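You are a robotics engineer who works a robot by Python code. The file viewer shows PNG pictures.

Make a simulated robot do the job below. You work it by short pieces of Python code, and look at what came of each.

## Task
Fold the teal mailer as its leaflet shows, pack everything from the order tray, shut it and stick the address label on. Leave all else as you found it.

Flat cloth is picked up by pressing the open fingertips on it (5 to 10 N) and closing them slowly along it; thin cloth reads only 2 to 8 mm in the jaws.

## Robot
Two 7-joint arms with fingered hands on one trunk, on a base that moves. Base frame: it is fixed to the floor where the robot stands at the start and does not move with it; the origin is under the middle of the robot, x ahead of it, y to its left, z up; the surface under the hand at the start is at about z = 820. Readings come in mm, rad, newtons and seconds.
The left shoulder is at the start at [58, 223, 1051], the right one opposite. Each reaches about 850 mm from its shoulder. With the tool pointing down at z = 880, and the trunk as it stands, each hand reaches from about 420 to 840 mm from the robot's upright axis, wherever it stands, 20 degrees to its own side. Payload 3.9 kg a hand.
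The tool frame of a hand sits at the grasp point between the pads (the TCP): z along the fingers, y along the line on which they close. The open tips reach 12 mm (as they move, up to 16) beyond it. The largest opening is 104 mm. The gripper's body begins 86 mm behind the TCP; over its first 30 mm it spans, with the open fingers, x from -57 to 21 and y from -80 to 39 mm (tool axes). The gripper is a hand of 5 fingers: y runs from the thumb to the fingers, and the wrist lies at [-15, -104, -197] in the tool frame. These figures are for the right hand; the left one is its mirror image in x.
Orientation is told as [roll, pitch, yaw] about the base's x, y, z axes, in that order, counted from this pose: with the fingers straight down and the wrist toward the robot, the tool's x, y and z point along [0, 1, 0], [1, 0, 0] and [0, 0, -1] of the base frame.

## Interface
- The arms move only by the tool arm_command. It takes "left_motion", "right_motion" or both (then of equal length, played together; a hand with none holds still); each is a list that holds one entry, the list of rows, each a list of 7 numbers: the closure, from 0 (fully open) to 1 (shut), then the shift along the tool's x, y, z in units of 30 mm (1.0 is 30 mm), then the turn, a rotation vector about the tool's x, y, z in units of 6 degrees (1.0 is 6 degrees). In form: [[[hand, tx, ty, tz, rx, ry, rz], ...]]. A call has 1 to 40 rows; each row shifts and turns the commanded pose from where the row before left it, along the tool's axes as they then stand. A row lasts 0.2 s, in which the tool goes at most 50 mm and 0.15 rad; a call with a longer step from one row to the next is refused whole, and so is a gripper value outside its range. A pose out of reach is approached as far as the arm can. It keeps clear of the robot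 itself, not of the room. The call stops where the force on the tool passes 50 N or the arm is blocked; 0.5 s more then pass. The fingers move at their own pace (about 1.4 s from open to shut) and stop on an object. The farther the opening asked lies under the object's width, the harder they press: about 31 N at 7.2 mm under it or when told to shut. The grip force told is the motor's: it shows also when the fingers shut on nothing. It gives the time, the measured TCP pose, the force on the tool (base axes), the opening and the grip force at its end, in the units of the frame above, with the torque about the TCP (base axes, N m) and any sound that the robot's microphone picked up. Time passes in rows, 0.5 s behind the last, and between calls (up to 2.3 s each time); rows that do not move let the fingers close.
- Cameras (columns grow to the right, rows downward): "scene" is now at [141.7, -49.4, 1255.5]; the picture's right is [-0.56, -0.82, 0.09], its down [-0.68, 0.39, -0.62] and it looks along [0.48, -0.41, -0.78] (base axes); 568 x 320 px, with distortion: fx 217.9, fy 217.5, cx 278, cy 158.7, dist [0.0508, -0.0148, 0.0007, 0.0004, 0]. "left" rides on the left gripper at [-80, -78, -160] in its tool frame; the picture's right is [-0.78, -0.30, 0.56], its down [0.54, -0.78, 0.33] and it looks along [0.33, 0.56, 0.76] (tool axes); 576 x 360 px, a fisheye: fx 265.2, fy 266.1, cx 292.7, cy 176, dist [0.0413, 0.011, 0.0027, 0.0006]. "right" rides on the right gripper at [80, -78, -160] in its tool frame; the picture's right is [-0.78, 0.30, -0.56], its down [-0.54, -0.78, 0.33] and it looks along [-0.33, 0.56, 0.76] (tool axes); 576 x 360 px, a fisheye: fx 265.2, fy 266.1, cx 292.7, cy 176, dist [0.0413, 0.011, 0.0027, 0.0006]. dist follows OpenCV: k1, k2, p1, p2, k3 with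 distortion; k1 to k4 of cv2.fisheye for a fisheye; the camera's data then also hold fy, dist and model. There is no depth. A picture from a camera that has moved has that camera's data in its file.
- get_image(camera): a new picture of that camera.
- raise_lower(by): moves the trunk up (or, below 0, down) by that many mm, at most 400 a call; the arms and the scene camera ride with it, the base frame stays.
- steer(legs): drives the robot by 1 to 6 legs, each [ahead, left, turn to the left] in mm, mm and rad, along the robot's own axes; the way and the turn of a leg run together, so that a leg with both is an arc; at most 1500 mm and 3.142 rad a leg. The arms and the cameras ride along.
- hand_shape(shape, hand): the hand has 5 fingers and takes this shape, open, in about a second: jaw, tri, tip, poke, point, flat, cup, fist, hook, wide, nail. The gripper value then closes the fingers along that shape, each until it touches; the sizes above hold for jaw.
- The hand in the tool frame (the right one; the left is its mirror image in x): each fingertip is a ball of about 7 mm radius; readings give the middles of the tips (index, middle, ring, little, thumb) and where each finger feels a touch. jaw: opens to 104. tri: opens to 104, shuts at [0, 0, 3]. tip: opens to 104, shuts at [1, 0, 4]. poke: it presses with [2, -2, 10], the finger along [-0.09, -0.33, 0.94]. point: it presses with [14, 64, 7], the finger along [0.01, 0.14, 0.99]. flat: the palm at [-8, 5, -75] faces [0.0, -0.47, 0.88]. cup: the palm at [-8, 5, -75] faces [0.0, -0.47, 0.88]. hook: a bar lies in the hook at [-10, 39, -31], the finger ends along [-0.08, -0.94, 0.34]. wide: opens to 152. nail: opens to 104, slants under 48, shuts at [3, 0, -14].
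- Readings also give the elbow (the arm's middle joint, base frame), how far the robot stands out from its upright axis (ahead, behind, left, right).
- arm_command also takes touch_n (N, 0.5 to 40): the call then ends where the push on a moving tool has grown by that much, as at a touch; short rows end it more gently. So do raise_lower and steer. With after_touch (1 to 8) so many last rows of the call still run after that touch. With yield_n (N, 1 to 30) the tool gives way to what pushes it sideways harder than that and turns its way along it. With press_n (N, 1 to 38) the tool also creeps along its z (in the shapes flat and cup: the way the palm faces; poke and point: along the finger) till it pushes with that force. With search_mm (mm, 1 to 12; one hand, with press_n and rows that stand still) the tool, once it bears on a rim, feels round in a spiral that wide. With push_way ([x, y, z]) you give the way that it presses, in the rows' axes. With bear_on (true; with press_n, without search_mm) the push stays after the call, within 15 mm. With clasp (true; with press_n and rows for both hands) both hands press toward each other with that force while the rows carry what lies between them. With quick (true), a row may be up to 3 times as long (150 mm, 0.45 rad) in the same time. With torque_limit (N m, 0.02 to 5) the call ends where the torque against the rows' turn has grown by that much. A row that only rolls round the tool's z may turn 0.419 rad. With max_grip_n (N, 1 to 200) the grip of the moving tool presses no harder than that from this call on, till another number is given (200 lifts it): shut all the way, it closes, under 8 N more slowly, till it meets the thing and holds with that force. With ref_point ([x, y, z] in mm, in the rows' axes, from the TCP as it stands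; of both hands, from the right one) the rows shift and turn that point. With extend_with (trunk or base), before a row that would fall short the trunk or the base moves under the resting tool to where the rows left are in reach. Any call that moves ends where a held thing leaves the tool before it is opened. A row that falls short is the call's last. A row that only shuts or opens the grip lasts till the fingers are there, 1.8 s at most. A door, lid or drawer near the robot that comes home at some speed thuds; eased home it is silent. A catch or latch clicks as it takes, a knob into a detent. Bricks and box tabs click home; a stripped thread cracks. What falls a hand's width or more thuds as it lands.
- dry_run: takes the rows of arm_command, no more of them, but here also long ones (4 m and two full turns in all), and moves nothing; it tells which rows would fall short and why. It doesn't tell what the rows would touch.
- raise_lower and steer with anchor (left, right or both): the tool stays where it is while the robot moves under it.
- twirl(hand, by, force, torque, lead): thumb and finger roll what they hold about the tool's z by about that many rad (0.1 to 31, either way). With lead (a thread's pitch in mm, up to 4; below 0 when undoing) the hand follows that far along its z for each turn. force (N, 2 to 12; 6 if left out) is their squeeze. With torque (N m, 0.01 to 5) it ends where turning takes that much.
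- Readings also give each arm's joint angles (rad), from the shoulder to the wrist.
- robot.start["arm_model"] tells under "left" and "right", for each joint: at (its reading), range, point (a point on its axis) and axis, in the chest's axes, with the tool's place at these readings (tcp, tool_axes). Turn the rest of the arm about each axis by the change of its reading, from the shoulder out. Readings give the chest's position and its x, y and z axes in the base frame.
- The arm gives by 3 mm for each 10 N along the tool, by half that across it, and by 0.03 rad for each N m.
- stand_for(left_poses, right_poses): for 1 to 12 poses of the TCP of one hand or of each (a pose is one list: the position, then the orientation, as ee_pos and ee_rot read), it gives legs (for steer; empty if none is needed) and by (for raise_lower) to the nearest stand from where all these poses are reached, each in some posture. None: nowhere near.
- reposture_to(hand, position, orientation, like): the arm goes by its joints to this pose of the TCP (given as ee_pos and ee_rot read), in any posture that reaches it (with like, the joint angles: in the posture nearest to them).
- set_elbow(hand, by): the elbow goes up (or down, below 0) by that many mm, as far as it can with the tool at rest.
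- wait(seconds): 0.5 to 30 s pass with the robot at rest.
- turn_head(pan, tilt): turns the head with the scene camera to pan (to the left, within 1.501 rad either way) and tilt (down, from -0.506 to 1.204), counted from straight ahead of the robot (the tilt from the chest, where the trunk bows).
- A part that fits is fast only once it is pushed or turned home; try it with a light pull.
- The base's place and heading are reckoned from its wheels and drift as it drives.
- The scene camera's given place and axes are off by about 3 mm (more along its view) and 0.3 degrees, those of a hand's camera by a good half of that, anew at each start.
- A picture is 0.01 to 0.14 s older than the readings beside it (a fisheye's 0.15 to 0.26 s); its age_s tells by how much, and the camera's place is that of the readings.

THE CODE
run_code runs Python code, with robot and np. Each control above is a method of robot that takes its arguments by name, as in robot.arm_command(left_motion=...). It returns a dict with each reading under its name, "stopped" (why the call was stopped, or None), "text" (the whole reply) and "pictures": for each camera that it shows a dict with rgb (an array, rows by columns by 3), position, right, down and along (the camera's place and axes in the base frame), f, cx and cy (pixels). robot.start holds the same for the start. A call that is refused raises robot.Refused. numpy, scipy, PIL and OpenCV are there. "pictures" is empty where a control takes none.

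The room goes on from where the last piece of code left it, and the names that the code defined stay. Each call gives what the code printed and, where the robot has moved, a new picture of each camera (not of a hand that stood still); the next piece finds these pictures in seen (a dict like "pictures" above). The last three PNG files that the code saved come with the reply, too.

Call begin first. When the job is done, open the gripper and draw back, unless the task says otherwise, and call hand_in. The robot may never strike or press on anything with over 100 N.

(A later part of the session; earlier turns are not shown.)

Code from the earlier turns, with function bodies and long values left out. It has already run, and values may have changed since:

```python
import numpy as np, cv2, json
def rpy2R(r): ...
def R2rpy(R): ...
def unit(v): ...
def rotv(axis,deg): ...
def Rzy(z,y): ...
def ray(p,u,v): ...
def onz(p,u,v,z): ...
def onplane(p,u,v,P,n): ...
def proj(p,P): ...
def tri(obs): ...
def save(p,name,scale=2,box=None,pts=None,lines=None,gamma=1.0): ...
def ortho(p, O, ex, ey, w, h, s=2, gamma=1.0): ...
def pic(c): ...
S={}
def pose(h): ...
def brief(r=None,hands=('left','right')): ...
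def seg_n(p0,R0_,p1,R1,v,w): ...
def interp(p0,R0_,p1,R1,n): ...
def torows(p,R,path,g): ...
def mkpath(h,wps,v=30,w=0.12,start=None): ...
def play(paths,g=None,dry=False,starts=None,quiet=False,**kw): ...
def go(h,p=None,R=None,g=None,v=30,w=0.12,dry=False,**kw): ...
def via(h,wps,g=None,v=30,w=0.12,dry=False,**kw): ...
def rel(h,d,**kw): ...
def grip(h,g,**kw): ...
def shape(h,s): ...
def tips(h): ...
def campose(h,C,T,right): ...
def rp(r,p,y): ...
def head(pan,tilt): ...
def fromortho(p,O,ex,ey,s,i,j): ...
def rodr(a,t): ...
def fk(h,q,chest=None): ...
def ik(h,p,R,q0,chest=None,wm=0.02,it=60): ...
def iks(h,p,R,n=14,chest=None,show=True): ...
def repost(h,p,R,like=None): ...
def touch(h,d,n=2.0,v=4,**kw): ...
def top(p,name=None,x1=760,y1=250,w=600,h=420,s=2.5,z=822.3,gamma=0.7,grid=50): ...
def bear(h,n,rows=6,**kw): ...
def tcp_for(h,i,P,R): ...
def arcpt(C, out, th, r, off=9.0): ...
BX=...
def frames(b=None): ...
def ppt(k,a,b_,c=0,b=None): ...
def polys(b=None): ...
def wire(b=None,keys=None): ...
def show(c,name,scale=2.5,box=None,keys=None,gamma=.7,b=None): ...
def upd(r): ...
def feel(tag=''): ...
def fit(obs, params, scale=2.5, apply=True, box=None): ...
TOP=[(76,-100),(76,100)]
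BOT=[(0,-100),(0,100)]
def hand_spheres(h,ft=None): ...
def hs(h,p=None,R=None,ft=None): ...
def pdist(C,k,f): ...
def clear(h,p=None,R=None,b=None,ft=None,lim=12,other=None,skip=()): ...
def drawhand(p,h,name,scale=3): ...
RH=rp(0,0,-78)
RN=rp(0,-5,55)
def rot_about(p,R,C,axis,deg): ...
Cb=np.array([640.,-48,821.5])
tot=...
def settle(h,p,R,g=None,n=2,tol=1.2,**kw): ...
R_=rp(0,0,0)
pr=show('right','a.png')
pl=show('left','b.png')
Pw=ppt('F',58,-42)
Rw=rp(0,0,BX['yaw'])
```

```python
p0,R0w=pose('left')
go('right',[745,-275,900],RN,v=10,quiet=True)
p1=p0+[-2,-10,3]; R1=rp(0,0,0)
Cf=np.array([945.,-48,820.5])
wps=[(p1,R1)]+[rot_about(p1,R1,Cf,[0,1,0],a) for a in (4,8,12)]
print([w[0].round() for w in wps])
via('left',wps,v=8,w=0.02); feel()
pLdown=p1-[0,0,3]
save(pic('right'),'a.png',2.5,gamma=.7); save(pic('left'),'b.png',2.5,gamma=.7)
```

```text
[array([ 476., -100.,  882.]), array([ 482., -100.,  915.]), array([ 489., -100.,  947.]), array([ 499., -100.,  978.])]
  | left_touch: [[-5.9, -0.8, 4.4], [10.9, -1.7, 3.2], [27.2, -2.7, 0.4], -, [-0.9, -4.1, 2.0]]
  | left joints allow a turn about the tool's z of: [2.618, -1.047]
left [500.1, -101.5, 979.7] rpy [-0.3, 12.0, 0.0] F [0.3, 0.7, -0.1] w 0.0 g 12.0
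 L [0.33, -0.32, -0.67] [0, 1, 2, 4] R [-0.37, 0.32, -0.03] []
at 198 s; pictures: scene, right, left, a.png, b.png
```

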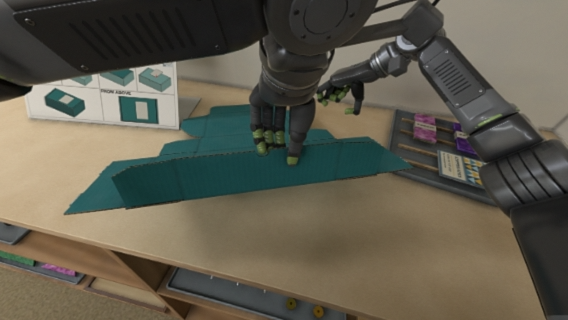

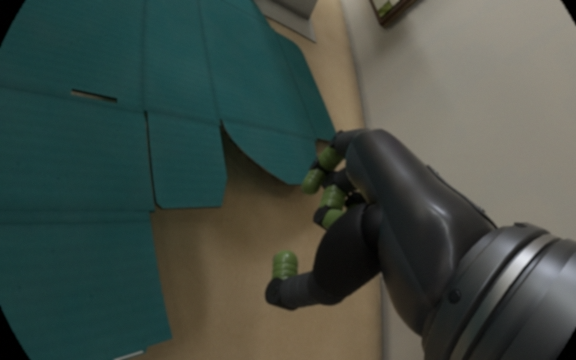

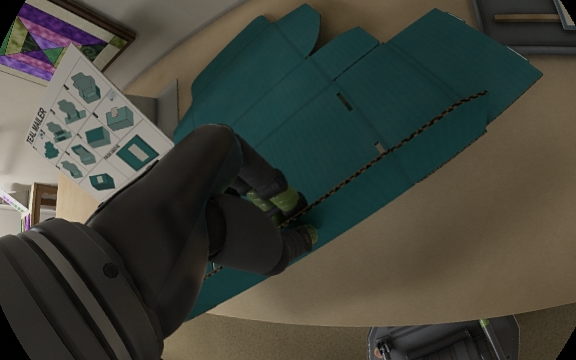

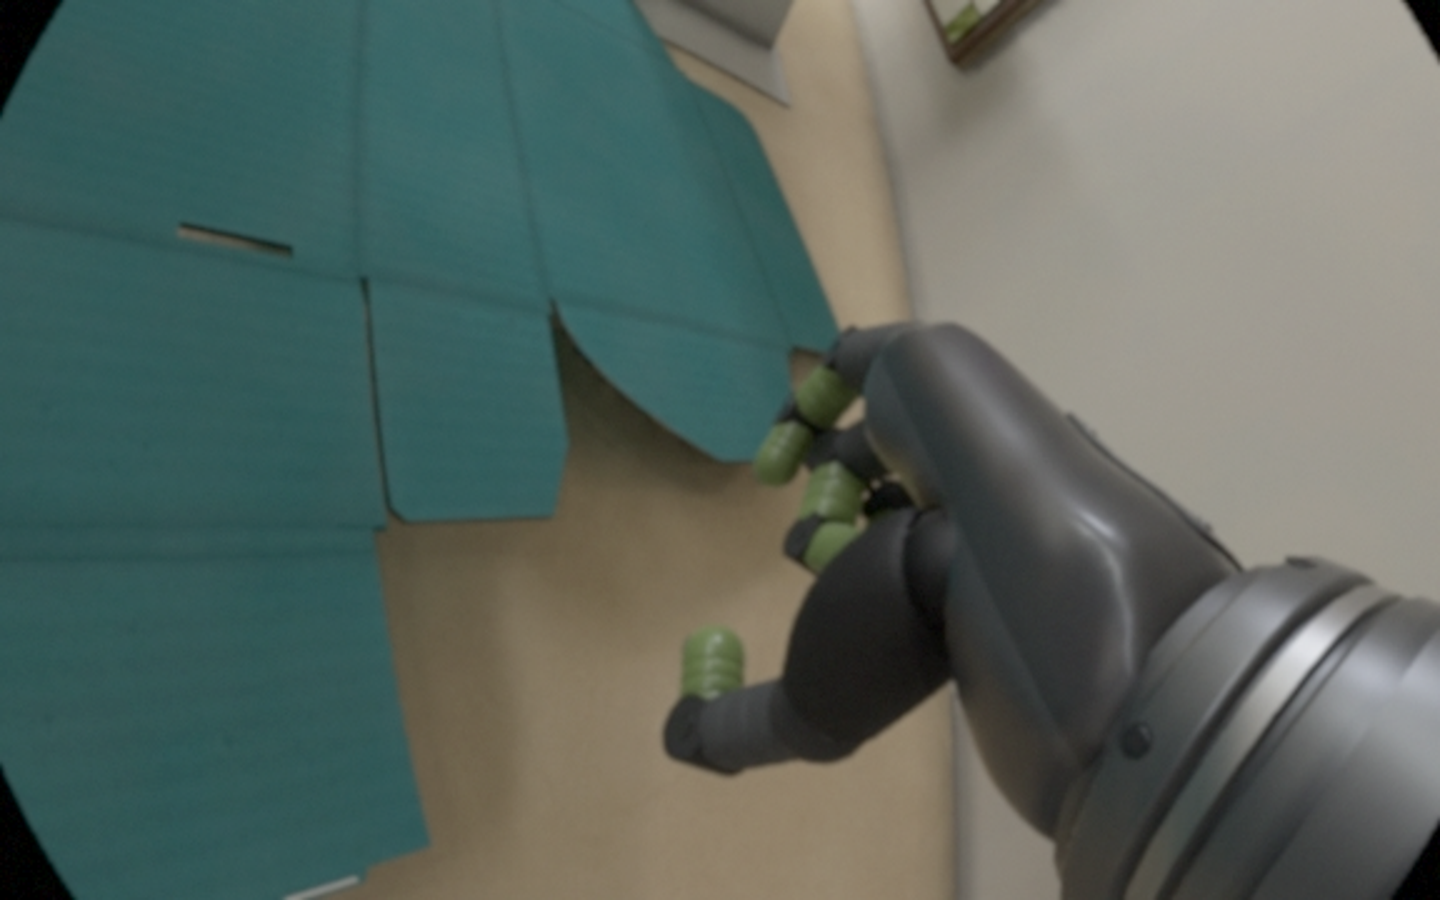

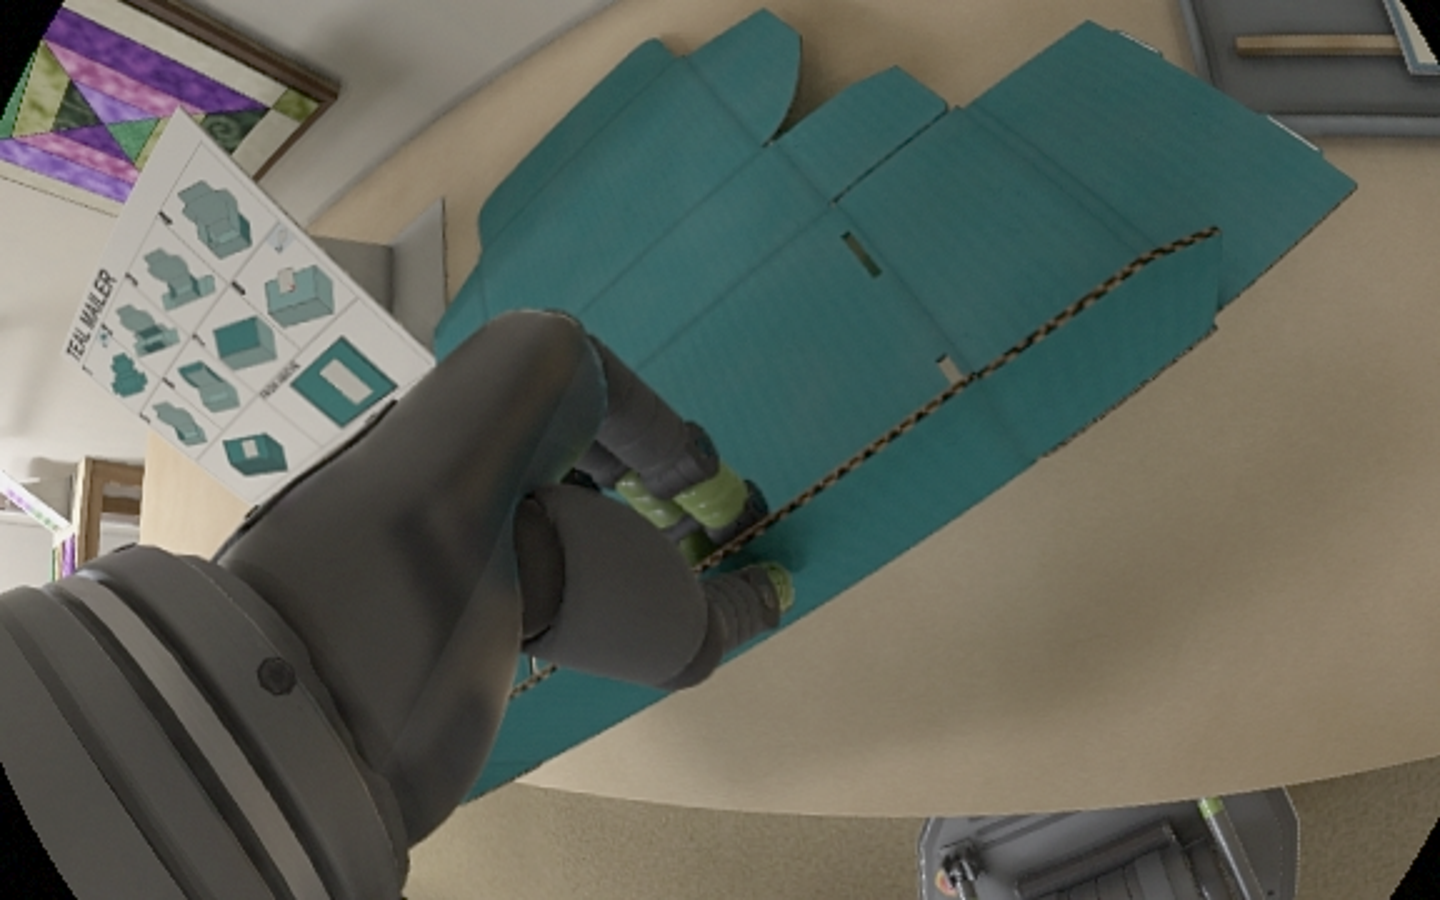

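```python
pl=pic('left'); pr=pic('right')
def T2(*obs,sc=2.5):
    X,e=tri([(p,(u+.5)/sc-.5,(v+.5)/sc-.5) for p,u,v in obs]); print(X.round(1),np.round(e,1)); return X
a=T2((pl,802,36),(pr,722,461))
b=T2((pl,767,146),(pr,552,300))
c=T2((pl,896,67),(pr,553,516))
e=T2((pl,1087,20),(pr,429,846))
f=T2((pl,833,203),(pr,362,278))
g=T2((pl,686,56),(pr,790,350))
BXs=dict(BX); BX.update(pitch=14,z=885,x=565,y=-55,B=4)
fit([(pl,'fR',(66,70),[(802,36)]),(pr,'fR',(66,70),[(722,461)]),(pl,'lid',(0,-114.5),[(767,146)]),(pr,'lid',(0,-114.5),[(552,300)]),(pl,'iR',(72,77),[(1087,20)]),(pr,'iR',(72,77),[(429,846)]),(pl,'iR',(72,-77),[(1357,186)]),
(pl,'floor',(82.5,-126),[(833,203)]),(pr,'floor',(82.5,-126),[(362,278)]),(pl,'lid',(162,-114.5),[(686,56)]),(pr,'lid',(162,-114.5),[(790,350)]),(pl,'F',BOT,[(600,736),(900,553)])],['x','y','z','yaw','pitch','roll','B','lid','SR','fR'])
print(ppt('fR',50,40),ppt('fR',30,17))
```

```text
[ 790.  -225.3  856. ] [1.5 1.5]
[ 720.3 -166.2  868.6] [1.2 1.2]
[ 706.9 -248.7  871.9] [0.8 0.8]
[ 651.2 -332.4  885.8] [1.3 1.3]
[ 649.4 -176.9  884.1] [0.8 0.8]
[ 865.1 -158.   843.3] [1.1 1.1]
{'x': 562.3, 'y': -55.2, 'z': 900.1, 'yaw': 2.9, 'pitch': 15.1, 'roll': -2.7, 'B': 0.5, 'lid': 2.8, 'SR': -3.2, 'fR': -1.1} res px [-1.9, 0.3, -0.2, 0.9, -2.7, 2.2, -1.1, -0.7, -1.1, 0.4, 0.1, 2.3, -0.1, 0.3, -0.9, -0.4, -0.4, 0.5, -2.1, 1.0, 1.1, 2.7, 0.3, -0.6]
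[ 764.41956925 -209.40226275  857.72141976] [ 740.77104419 -190.6369252   861.91777162]
at 198 s; pictures: none, as the robot has not moved
```

```python
RN2=rp(0,-28,60); d=unit([0.55,0.83,0]); fr=np.array(S['right_fingertips'][4])
T=np.array([771,-198.5,843.])
for s in (45,25,10,0): print(s,clear('right',T-d*s-RN2@fr,RN2,other=hs('left')))
iks('right',T-RN2@fr,RN2)
go('right',T-d*45+[0,0,15]-RN2@fr,RN2,v=12,quiet=True); settle('right',T-d*40-RN2@fr,RN2,v=8)
r=go('right',T-RN2@fr,RN2,v=4,touch_n=2.5); feel(); print(tips('right').round(1)[[0,4]])
save(pic('right'),'a.png',6,box=(200,140,380,330),gamma=.7)
```

```text
45 fR:tip0 8
25 eBR:thumb 8 | fR:tip4 10,tip0 11
10 eBR:thumb 12 | fR:tip4 5,thumb 10
0 fR:tip4 4,thumb 4
   [1.47, 0.47, -0.75, 0.92, 1.76, -1.08, -0.94] margin 0.87 elbow [418.0, -385.0, 901.0]
   [1.36, 0.28, -0.25, 0.92, -1.82, 1.31, 2.19] margin 0.69 elbow [424.0, -336.0, 867.0]
   [1.96, 0.56, -1.99, 0.92, -0.13, 0.75, 1.76] margin 0.58 elbow [419.0, -407.0, 1023.0]
   [2.12, 0.46, -2.44, 0.92, -2.7, -0.78, -1.65] margin 0.13 elbow [424.0, -381.0, 1065.0]
   [1.79, -0.29, 1.57, 0.92, -0.42, -1.65, -1.64] margin 0.12 elbow [453.0, -175.0, 979.0]
  | left_touch: [[-6.5, -1.4, 3.5], [10.9, -2.4, 3.5], [27.1, -2.3, -0.3], -, [0.5, -4.4, 2.0]]
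  | right joints allow a turn about the tool's z of: [2.793, -0.349]
right [789.9, -171.9, 843.7] rpy [0.1, -28.0, 60.2] F [-0.2, 1.1, 1.0] w 44.5 g 0.1
 L [0.3, 0.0, -1.13] [0, 1, 2, 4] R [-0.17, -0.09, -0.14] []
[[ 798.6 -153.6  869.8]
 [ 772.6 -200.4  841.4]]
at 204 s; pictures: scene, right, a.png
```

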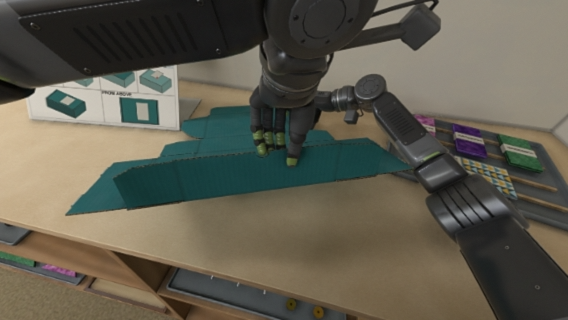

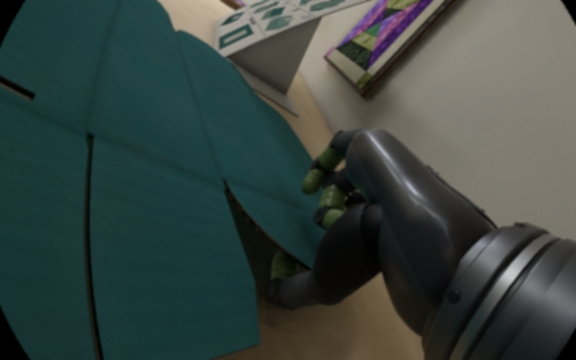

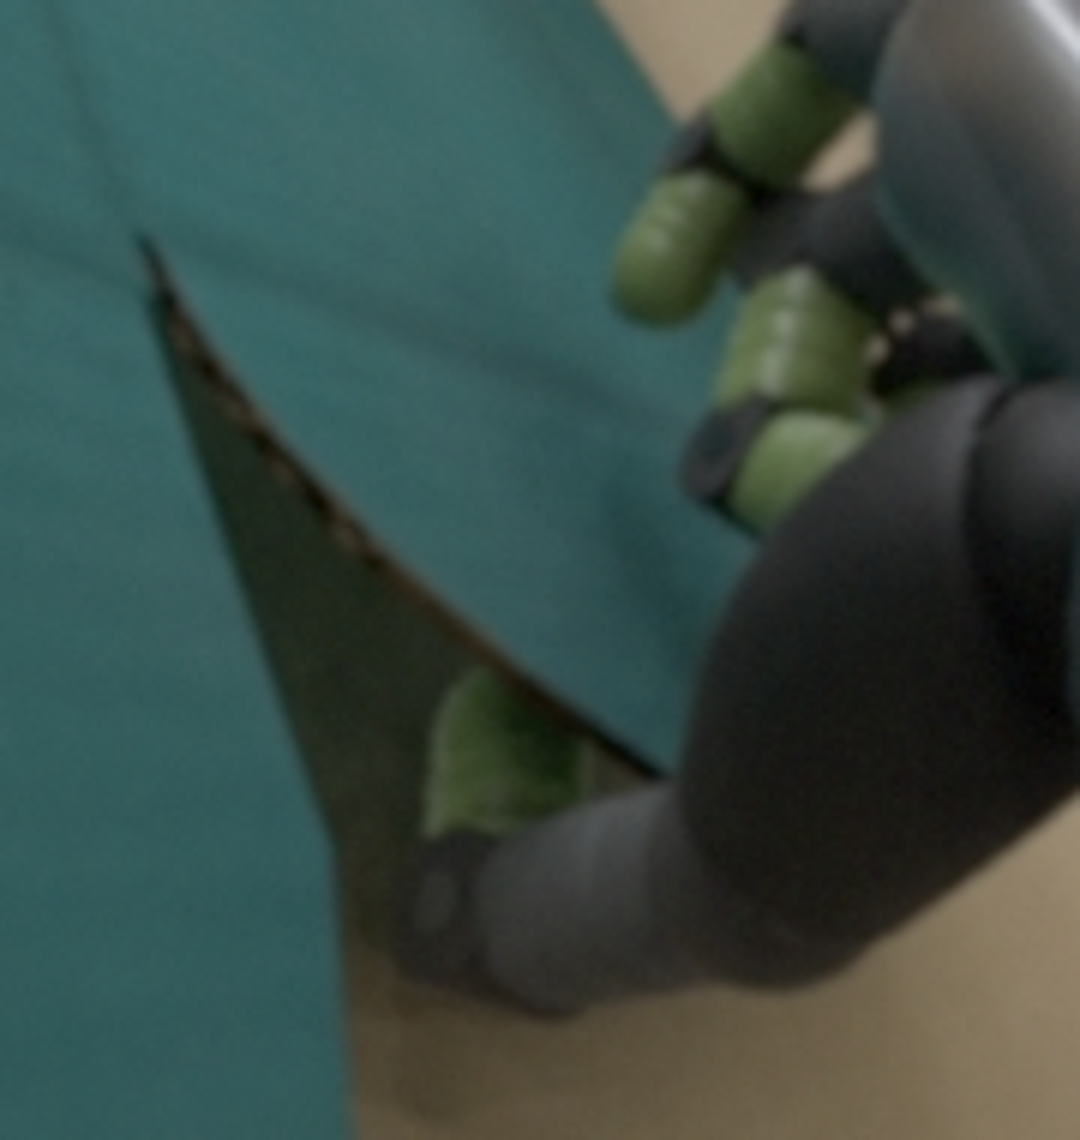

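```python
T=np.array([775,-193.,840.])
go('right',T-RN2@fr,RN2,v=3,touch_n=2.5,quiet=True)
RN3=rotv([0,-1,0],8)@RN2
wps=[rot_about(p1,R1,Cf,[0,1,0],a) for a in (8,4)]+[(p1+[0,0,0],R1)]
pa=mkpath('left',wps,v=6,w=0.02); n=len(pa)
pb=[(T-Q@fr,Q) for _,Q in interp(T,RN2,T,RN3,n)]
play({'left':pa,'right':pb}); feel()
save(pic('right'),'a.png',2.5,gamma=.7); save(pic('left'),'b.png',2.5,gamma=.7)
```

```text
| left_touch: [[-6.6, -0.5, 5.0], [10.1, -1.9, 2.9], [26.5, -4.6, 0.0], -, [-0.7, -5.4, 2.6]]
  | right_touch: [-, -, -, -, [1.8, -27.4, -20.5]]
  | left joints allow a turn about the tool's z of: [4.189, -1.571]
  | right joints allow a turn about the tool's z of: [0.524, -0.524]
left [475.0, -98.9, 882.4] rpy [0.2, 0.1, 0.0] F [-0.7, -0.6, 0.3] w 0.0 g 11.9
right [792.1, -164.1, 843.9] rpy [-8.2, -31.7, 64.2] F [-0.4, -0.8, -0.7] w 45.9 g 0.1
 L [0.24, 0.04, 0.17] [0, 1, 2, 4] R [-0.05, -0.09, -0.78] [4]
at 209 s; pictures: scene, right, left, a.png, b.png
```

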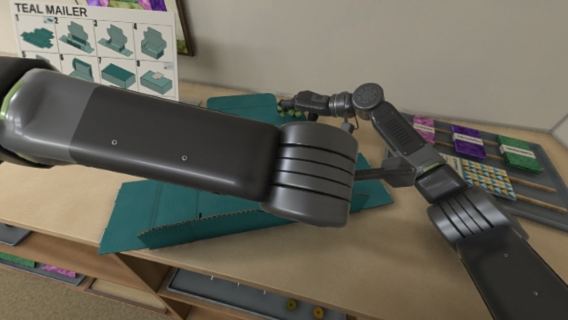

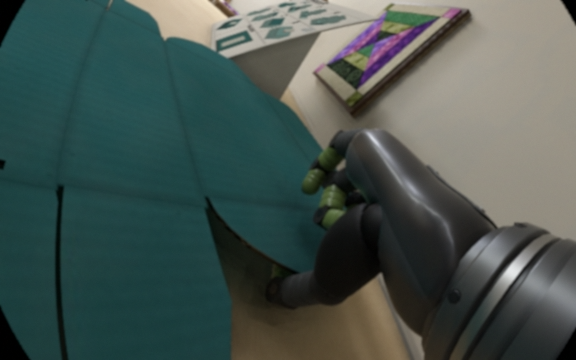

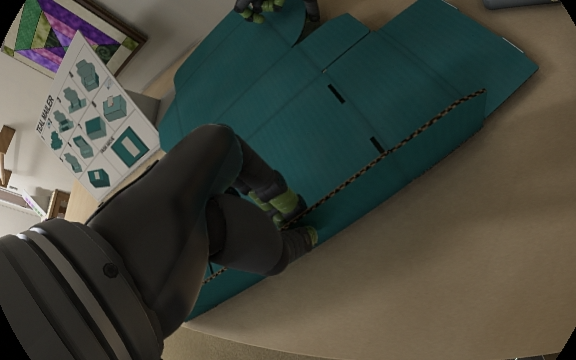

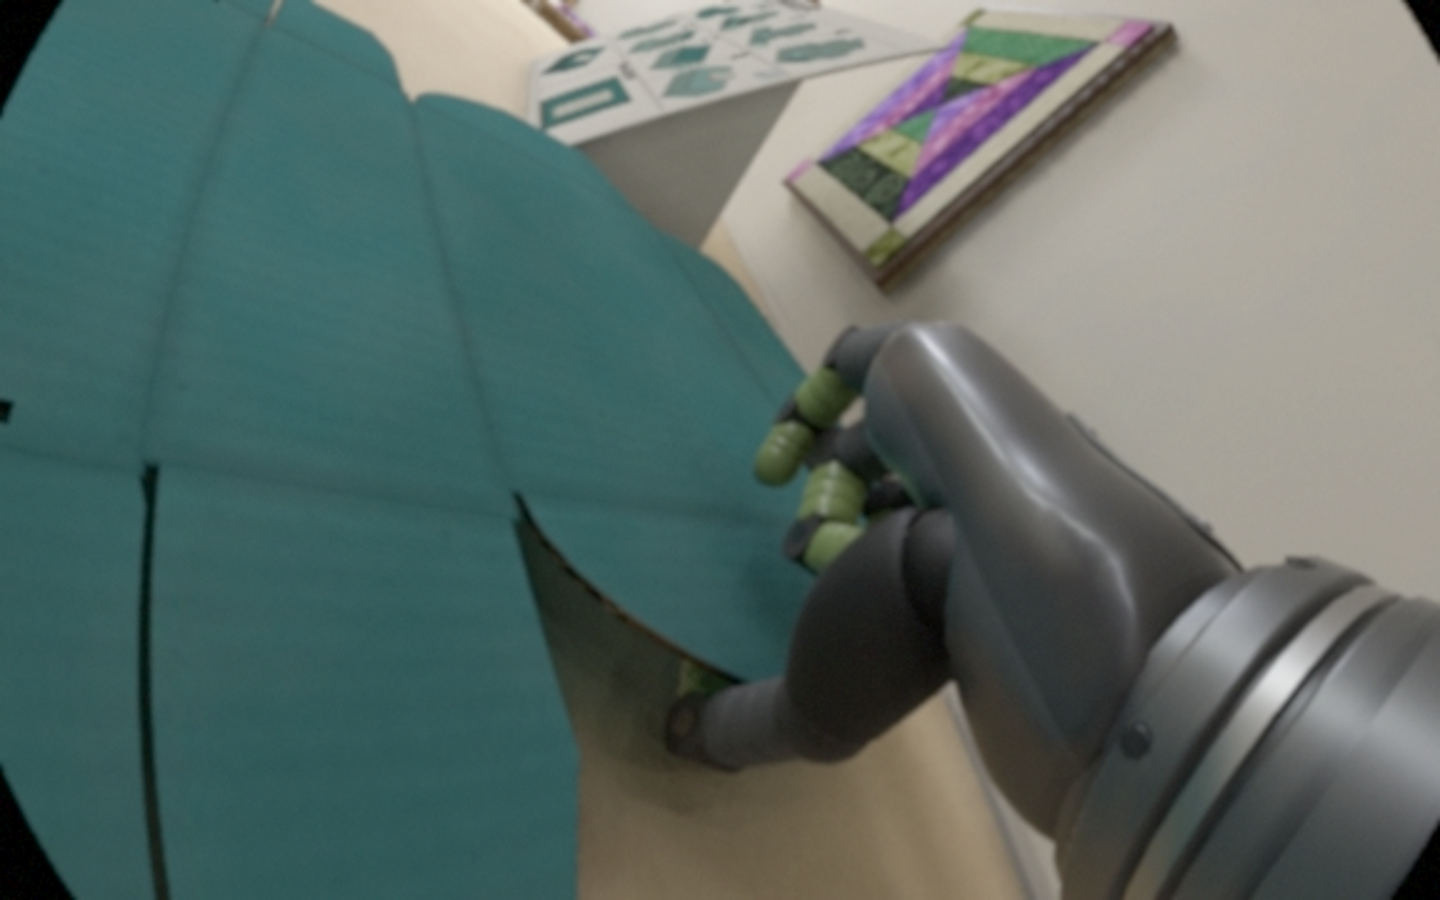

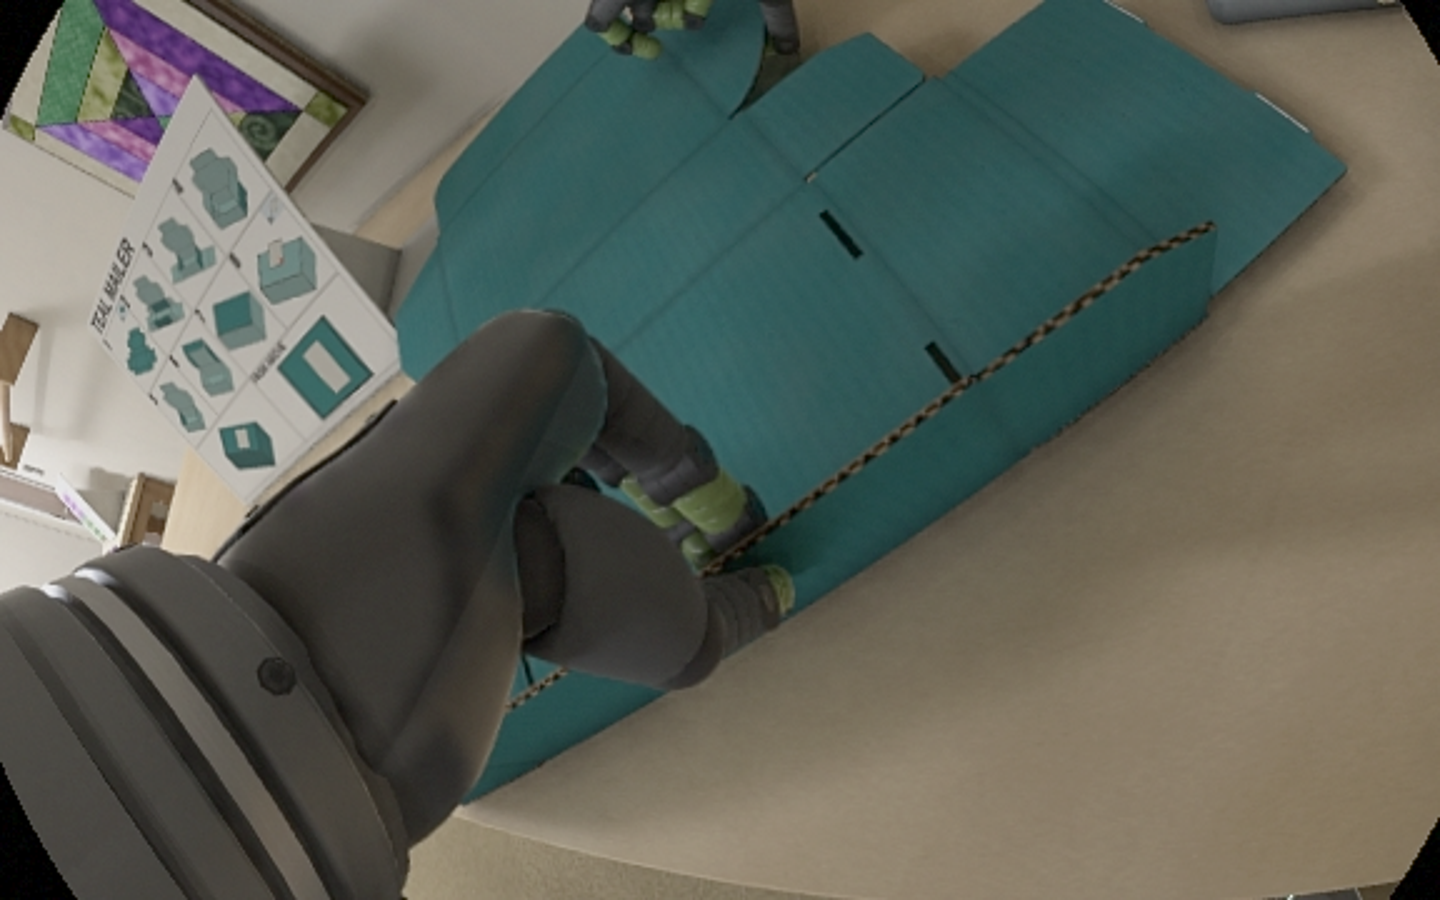

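```python
rel('left',[0,0,-3],v=2,quiet=True)
grip('left',0.5,quiet=True)
via('left',[(pose('left')[0]+[0,0,45],None),([555,-25,925],RH),([562,-25,875],RH)],g=0.3,v=20,quiet=True)
grip('left',0.15,quiet=True)
r=go('left',[562,-25,846],RH,v=4); 
touch('left',[0,0,-20],n=5,v=3,quiet=True); bear('left',20)
pl=pic('left'); pr=pic('right')
BX.update(x=557,y=-55,z=821.5,yaw=2,pitch=0,roll=0,B=10,lid=3,SR=0,fR=5)
show(pr,'a.png'); show(pl,'b.png');
```

```text
| right_touch: [-, -, -, -, [1.0, -27.4, -20.9]]
  | left joints allow a turn about the tool's z of: [2.618, -3.491]
left [560.0, -24.1, 846.3] rpy [0.1, 0.3, -78.2] F [-0.1, 0.1, 0.2] w 87.7 g 0.0
  | left_mean force: [0.9, 0.78, 16.59]
  | left_still pressing with: 20
  | left_touch: [-, [7.9, 52.3, 11.7], -, -, [-2.1, -59.0, 8.5]]
  | right_mean force: [0.23, -0.3, -1.47]
  | right_touch: [-, -, -, -, [1.6, -27.1, -19.7]]
  | left joints allow a turn about the tool's z of: [2.618, -3.491]
left [561.0, -26.6, 833.1] rpy [0.6, -1.3, -78.0] F [0.4, 3.4, 21.2] w 87.2 g 0.1
at 223 s; pictures: scene, left, a.png, b.png
```

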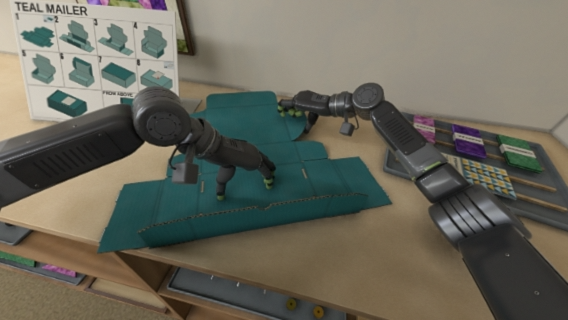

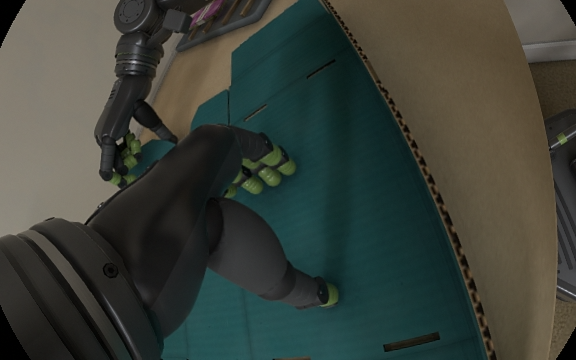

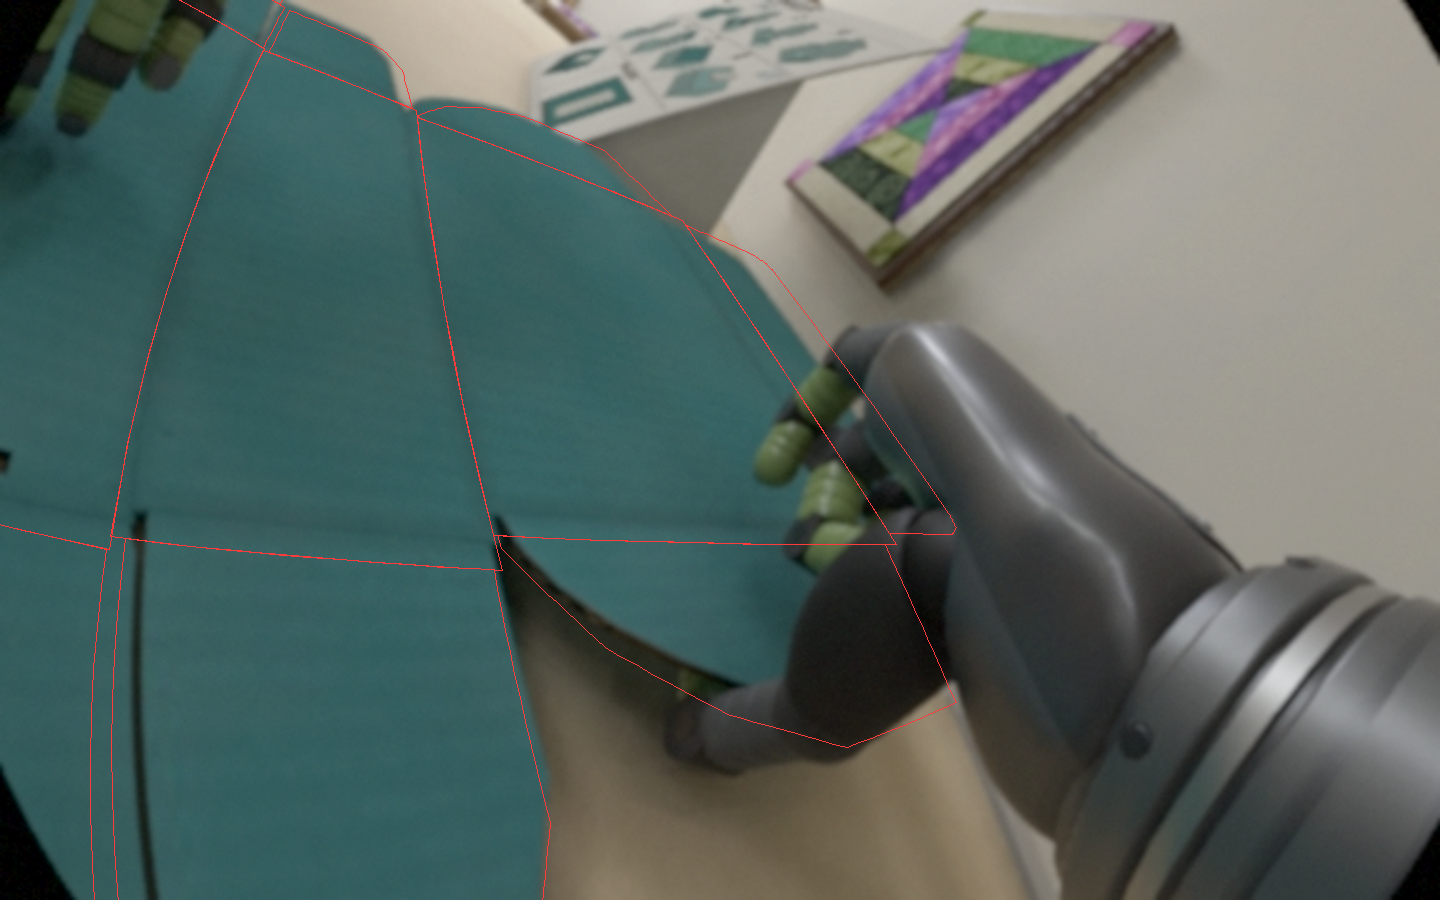

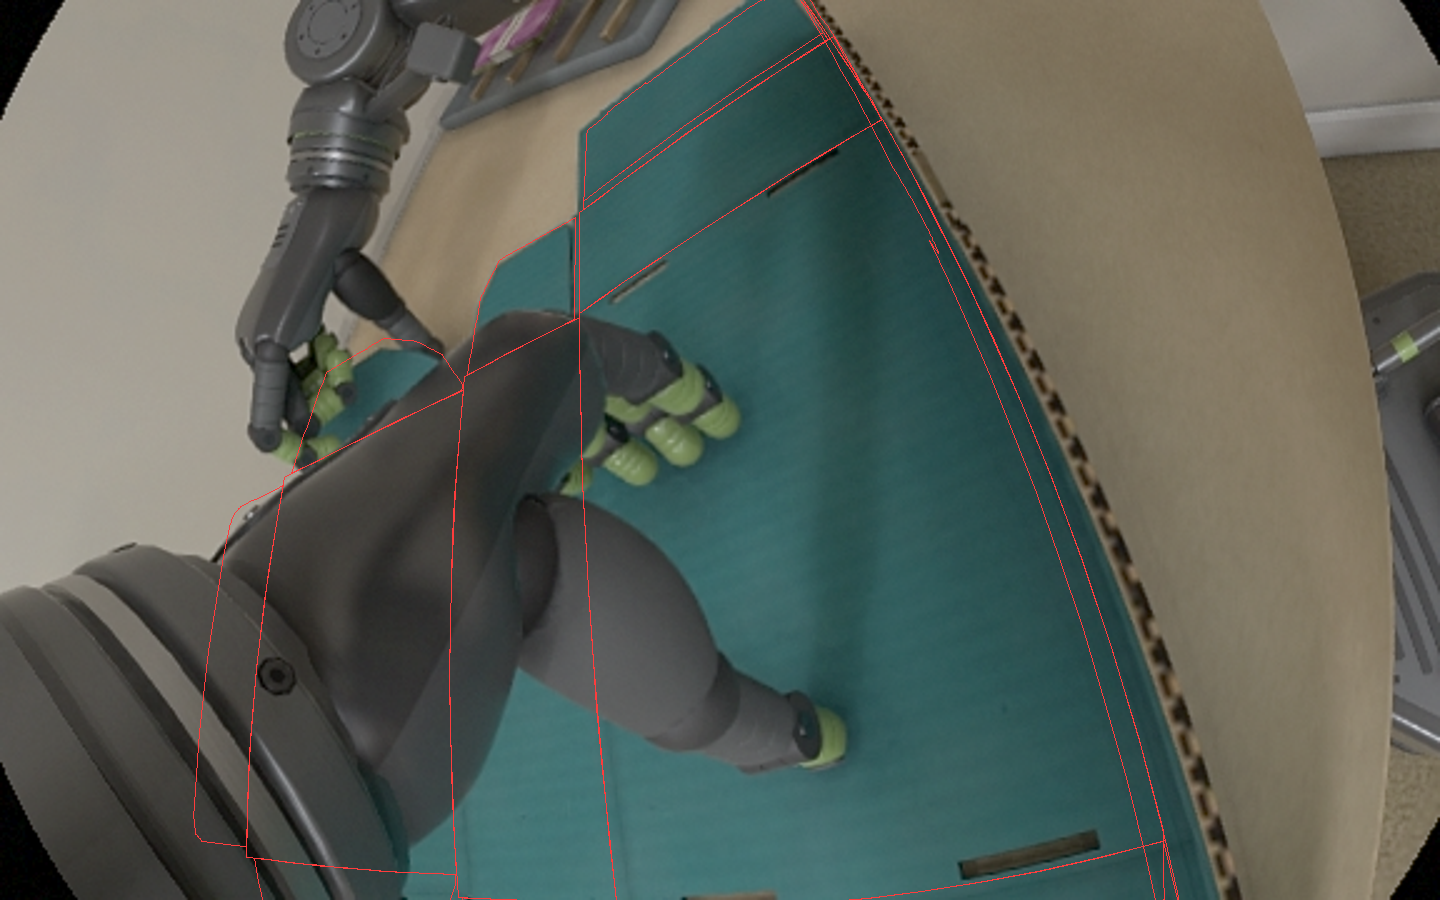

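```python
SL_={'RF':[(-26,-120.5),(-61,-120.5)],'RB':[(61,-120.5),(26,-120.5)],'LF':[(-26,120.5),(-61,120.5)],'LB':[(61,120.5),(26,120.5)]}
def slots(p,**kw):
    return [(p,'floor',SL_[k][i],[v[i]]) for k,v in kw.items() for i in range(2) if v[i]]
fit(slots(pl,RF=[(768,192),(837,151)],RB=[(612,300),(666,261)],LF=[(960,870),(1098,838)])+[(pl,'F',TOP,[(1040,385),(1170,700),(880,92)]),
 (pr,'floor',(82.5,-124),[(140,513)]),(pr,'lid',(0,-114.5),[(499,517)]),(pr,'floor',(82.5,124),[(268,30)]),(pr,'lid',[(0,-114.5),(162,-114.5)],[(760,527)]),(pr,'fL',(66,128),[(585,145)])],['x','y','yaw','F','B','lid'])
p,R=pose('right'); o,u,w,n=frames()['B']; Cb=o; axb=-w
print(tips('right')[4], 'in lid coords',[(tips('right')[4]-frames()['lid'][0])@v for v in frames()['lid'][1:]])
q0=S['right_joint angles']
for a in (10,20,30,40,50,60,70):
    q,Q=rot_about(p,R,Cb,axb,a); b=dict(BX,B=BX['B']+a-5,lid=10,fR=12)
    q0,e,m,pts=ik('right',q,Q,q0); print(a,q.round(),'ik',round(e),round(m,2),q0.round(1),'elbow',pts[3].round(),'wrist',pts[6].round(),'|',clear('right',q,Q,b,other=hs('left')),'|| L',clear('left',b=b,skip=['floor']))
```

```text
{'x': 555.2, 'y': -53.0, 'yaw': 4.0, 'F': 87.3, 'B': 9.2, 'lid': 1.2} res px [-2.1, 4.4, -1.0, 2.4, -1.6, 3.6, -0.1, 2.9, -2.4, -0.3, -1.8, -1.2, 0.4, 1.2, -2.6, -4.5, 2.0, -2.6, -1.8, -5.7, 3.9, -0.2, 0.1, -0.1]
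[ 773.65914429 -191.10982882  838.90162128] in lid coords [np.float64(50.87588587053497), np.float64(-153.0244715064638), np.float64(-4.101158505687054)]
10 [ 785. -163.  868.] ik 0 0.94 [ 1.3  0.5 -0.7  1.2  1.8 -0.9 -1.1] elbow [ 392. -404.  870.] wrist [ 703. -288.  947.] | fR:thumb 0,tip4 0 || L table:tip4 1
20 [ 775. -163.  891.] ik 0 0.94 [ 1.2  0.5 -0.5  1.3  1.7 -0.8 -1.2] elbow [ 377. -407.  846.] wrist [ 680. -290.  953.] | fR:thumb 0,tip4 0 || L table:tip4 1
30 [ 761. -164.  913.] ik 0 0.92 [ 1.1  0.5 -0.4  1.4  1.7 -0.8 -1.3] elbow [ 362. -404.  821.] wrist [ 657. -291.  956.] | fR:thumb 0,tip4 0 || L table:tip4 1
40 [ 743. -165.  931.] ik 0 0.88 [ 1.   0.5 -0.3  1.5  1.7 -0.8 -1.5] elbow [ 346. -395.  795.] wrist [ 634. -293.  954.] | fR:thumb 0,tip4 0 || L table:tip4 1
50 [ 723. -167.  947.] ik 0 0.82 [ 0.9  0.4 -0.1  1.6  1.7 -0.8 -1.7] elbow [ 331. -378.  769.] wrist [ 611. -294.  949.] | fR:thumb 0,tip4 0 || L table:tip4 1
60 [ 700. -168.  958.] ik 0 0.74 [ 0.8  0.3 -0.   1.7  1.8 -0.8 -1.9] elbow [ 315. -355.  744.] wrist [ 590. -296.  939.] | SR:cam 7 | tR:cam 7 | iR:cam 8 | fR:thumb 0,tip4 0 | table:cam 9 || L table:tip4 1
70 [ 676. -170.  965.] ik 0 0.65 [ 0.7  0.2  0.1  1.8  1.8 -0.9 -2.1] elbow [ 300. -328.  724.] wrist [ 570. -297.  926.] | SR:cam -11 | tR:cam -12 | iR:cam -11 | fR:thumb 0,tip4 0 | table:cam -9 || L table:tip4 1
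at 223 s; pictures: none, as the robot has not moved
```

```python
print(S['right_elbow'],S['right_joint angles'])
Tt=tips('right')[4]; fr=np.array(S['right_fingertips'][4])
def ph1(a,k,spin):
    T_,_=rot_about(Tt,R,Cb,axb,a)
    Q=rotv(axb,k*a)@rotv([0,0,1],spin*min(1,a/45))@R
    return T_-Q@fr,Q
for k,spin in((0.6,15),(0.7,25),(0.5,25)):
    print('k',k,spin); q0=np.array(S['right_joint angles'])
    for a in (15,30,45,60,75):
        q,Q=ph1(a,k,spin); b=dict(BX,B=BX['B']+a-5,lid=10,fR=12)
        q0,e,m,pts=ik('right',q,Q,q0); print(a,q.round(),'ik',round(e),round(m,2),'elbow',pts[3].round(),'wrist',pts[6].round(),'|',clear('right',q,Q,b,other=hs('left'),lim=20))
```

```text
[404.8, -398.0, 898.1] [1.429, 0.517, -0.815, 1.007, 1.847, -0.93, -1.051]
k 0.6 15
15 [ 779. -161.  878.] ik 0 0.91 elbow [ 400. -397.  881.] wrist [ 709. -292.  960.] | lid:tip0 13 | fR:thumb -1,tip4 0,tip0 15,f2 19
30 [ 758. -161.  908.] ik 0 0.92 elbow [ 392. -401.  867.] wrist [ 687. -298.  980.] | lid:tip0 12 | fR:thumb -1,tip4 0,tip0 14,f2 15
45 [ 731. -162.  932.] ik 0 0.89 elbow [ 381. -408.  854.] wrist [ 660. -303.  996.] | lid:tip0 11,f2 19 | fR:thumb 0,tip4 0,f3 11,f2 11
60 [ 701. -164.  949.] ik 0 0.94 elbow [ 358. -417.  829.] wrist [ 621. -305. 1000.] | lid:tip0 8,f2 13,f1 16,f0 19 | fR:thumb -1,tip4 0,f3 5,tip3 6
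75 [ 667. -167.  959.] ik 0 0.78 elbow [ 332. -422.  802.] wrist [ 580. -308.  995.] | lid:tip0 5,f2 8,f1 11,f0 15 | fR:thumb -1,f3 -1,tip4 0,tip3 1
k 0.7 25
15 [ 777. -161.  878.] ik 0 0.89 elbow [ 404. -392.  882.] wrist [ 712. -295.  959.] | lid:tip0 15 | fR:tip4 0,thumb 0,tip0 17
30 [ 754. -160.  907.] ik 0 0.83 elbow [ 399. -393.  873.] wrist [ 694. -301.  981.] | lid:tip0 16 | fR:tip4 0,thumb 1,f2 18,tip0 19
45 [ 725. -161.  929.] ik 0 0.74 elbow [ 392. -401.  867.] wrist [ 670. -306. 1000.] | lid:tip0 17 | fR:tip4 0,thumb 1,tip3 16,tip2 16
60 [ 695. -163.  946.] ik 0 0.81 elbow [ 368. -415.  840.] wrist [ 629. -309. 1004.] | lid:tip0 16,f2 20 | fR:tip4 0,thumb 1,tip3 12,f3 12
75 [ 662. -166.  955.] ik 0 0.84 elbow [ 340. -422.  810.] wrist [ 586. -312.  997.] | lid:tip0 14,f2 16 | fR:tip4 0,thumb 1,tip3 8,f3 8
k 0.5 25
15 [ 777. -161.  877.] ik 0 0.88 elbow [ 408. -389.  889.] wrist [ 717. -294.  962.] | lid:tip0 13 | fR:thumb 0,tip4 0,tip0 16,f2 18
30 [ 755. -160.  906.] ik 0 0.79 elbow [ 407. -389.  887.] wrist [ 703. -300.  987.] | lid:tip0 13 | fR:tip4 0,thumb 0,f2 14,f3 14
45 [ 726. -161.  929.] ik 0 0.69 elbow [ 402. -398.  886.] wrist [ 683. -305. 1008.] | lid:tip0 14,f2 16 | fR:tip4 0,thumb 1,tip3 8,f3 8
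60 [ 697. -163.  946.] ik 0 0.75 elbow [ 381. -418.  865.] wrist [ 644. -308. 1018.] | lid:f2 9,tip0 11,f3 14,f1 16 | fR:f3 0,tip4 0,tip3 0,thumb 1
75 [ 664. -165.  954.] ik 0 0.81 elbow [ 355. -433.  843.] wrist [ 602. -310. 1018.] | lid:f2 2,tip0 7,f3 9,f1 10 | fR:f3 -8,tip3 -8,f2 -3,tip2 -3
at 223 s; pictures: none, as the robot has not moved
```

```python
r=upd(robot.set_elbow(hand='right',by=120)); brief(r); print(S['right_elbow'],S['right_joint angles'])
for a in (10,20,30):
    via('right',[ph1(a-5,0.7,25),ph1(a,0.7,25)],v=5,w=0.03,quiet=True); feel(str(a)); print('   ',tips('right')[4].round(1),S['right_elbow'],S['left_ee_pos'])
    if not S['right_touch']: break
save(pic('right'),'a.png',2.5,gamma=.7)
```

```text
| left_still pressing with: 20
  | left_touch: [-, [7.9, 52.6, 12.3], -, -, [-3.1, -57.5, 9.9]]
  | right_touch: [-, -, -, -, [1.6, -26.4, -19.3]]
  | right hand out of reach, approached as far as the arm can: row 1
left [560.8, -26.1, 833.2] rpy [0.6, -1.0, -77.9] F [-0.5, 3.2, 20.9] w 88.1 g 0.2
right [789.6, -163.2, 845.4] rpy [-8.3, -31.7, 64.3] F [-0.4, -0.3, -1.8] w 46.0 g 0.1
[408.4, -421.5, 991.3] [1.824, 0.625, -1.71, 1.012, 2.763, -0.644, -1.4]
10 L [-0.32, 3.78, 19.8] [1, 4] R [-0.2, -0.86, -1.87] [4]
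    [ 771.1 -189.6  859.9] [403.7, -432.1, 971.3] [560.8, -26.1, 833.1]
20 L [-0.14, 1.55, 20.48] [0, 1, 4] R [2.08, 0.13, -2.13] [4]
    [ 759.6 -193.5  880.7] [398.3, -436.3, 946.0] [560.6, -26.6, 833.3]
30 L [-0.06, -0.06, 19.74] [0, 1, 4] R [1.07, -0.07, -2.74] [4]
    [ 747.8 -194.6  900. ] [389.8, -443.2, 947.4] [560.7, -25.7, 834.9]
at 231 s; pictures: scene, right, a.png
```

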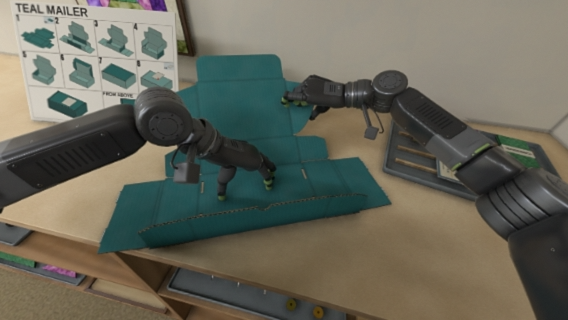

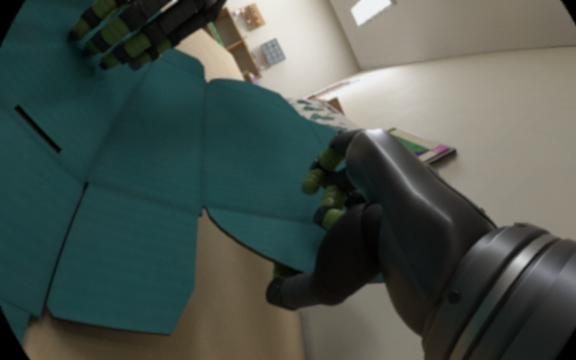

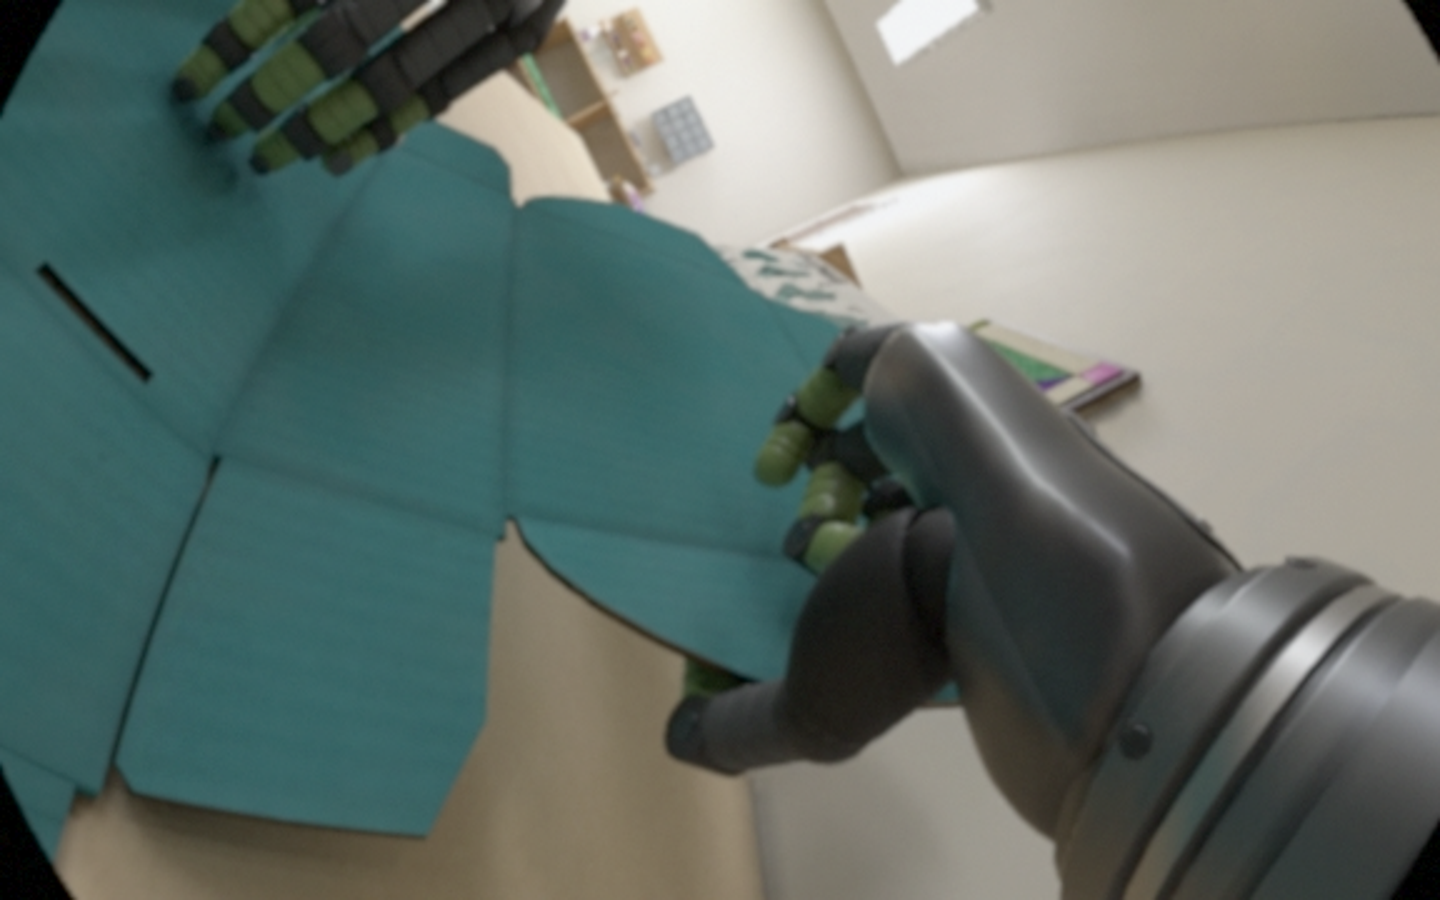

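```python
def elb(h,zmin=935,up=60):
    if S[h+'_elbow'][2]<zmin:
        upd(robot.set_elbow(hand=h,by=up)); print('   elbow raised',S[h+'_elbow'])
for a in (40,50,60,70):
    q,Q=ph1(a,0.7,25); q2,Q2=ph1(a-5,0.7,25)
    via('right',[(q2+[0,2,0],Q2),(q+[0,2,0],Q)],v=5,w=0.03,quiet=True); feel(str(a)); print('   ',tips('right')[4].round(1),S['right_elbow'],S['right_joint angles'],S['left_ee_pos'])
    if not S['right_touch']: break
    elb('right')
pr=pic('right'); ps=pic('scene')
BX.update(B=68,lid=15,fR=15)
show(pr,'a.png'); show(ps,'b.png',scale=3);
```

```text
40 L [-0.3, 0.39, 20.09] [0, 1, 4] R [2.04, -1.93, -1.94] [4]
    [ 731.4 -192.7  917.7] [382.8, -452.3, 942.6] [1.583, 0.728, -1.094, 1.213, 2.414, -0.941, -1.728] [560.8, -25.9, 834.8]
50 L [-0.42, 0.35, 19.23] [0, 1, 4] R [1.66, -1.88, -1.3] [4]
    [ 716.4 -194.1  929.3] [366.4, -465.7, 937.6] [1.546, 0.782, -1.045, 1.33, 2.396, -0.915, -1.806] [560.8, -25.9, 834.8]
60 L [-0.21, 0.32, 19.43] [0, 1, 4] R [2.38, -1.7, -0.56] [4]
    [ 692.9 -193.3  939.4] [350.2, -485.7, 932.8] [1.504, 0.862, -1.016, 1.482, 2.421, -0.833, -1.888] [560.8, -25.9, 834.8]
   elbow raised [340.9, -500.9, 989.1]
70 L [0.08, -0.32, 19.23] [0, 1, 4] R [1.89, -0.25, -1.2] [4]
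    [ 674.3 -196.5  945.7] [325.2, -509.1, 960.4] [1.607, 0.986, -1.232, 1.614, 2.669, -0.677, -2.157] [560.7, -25.8, 834.8]
at 241 s; pictures: scene, right, a.png, b.png
```

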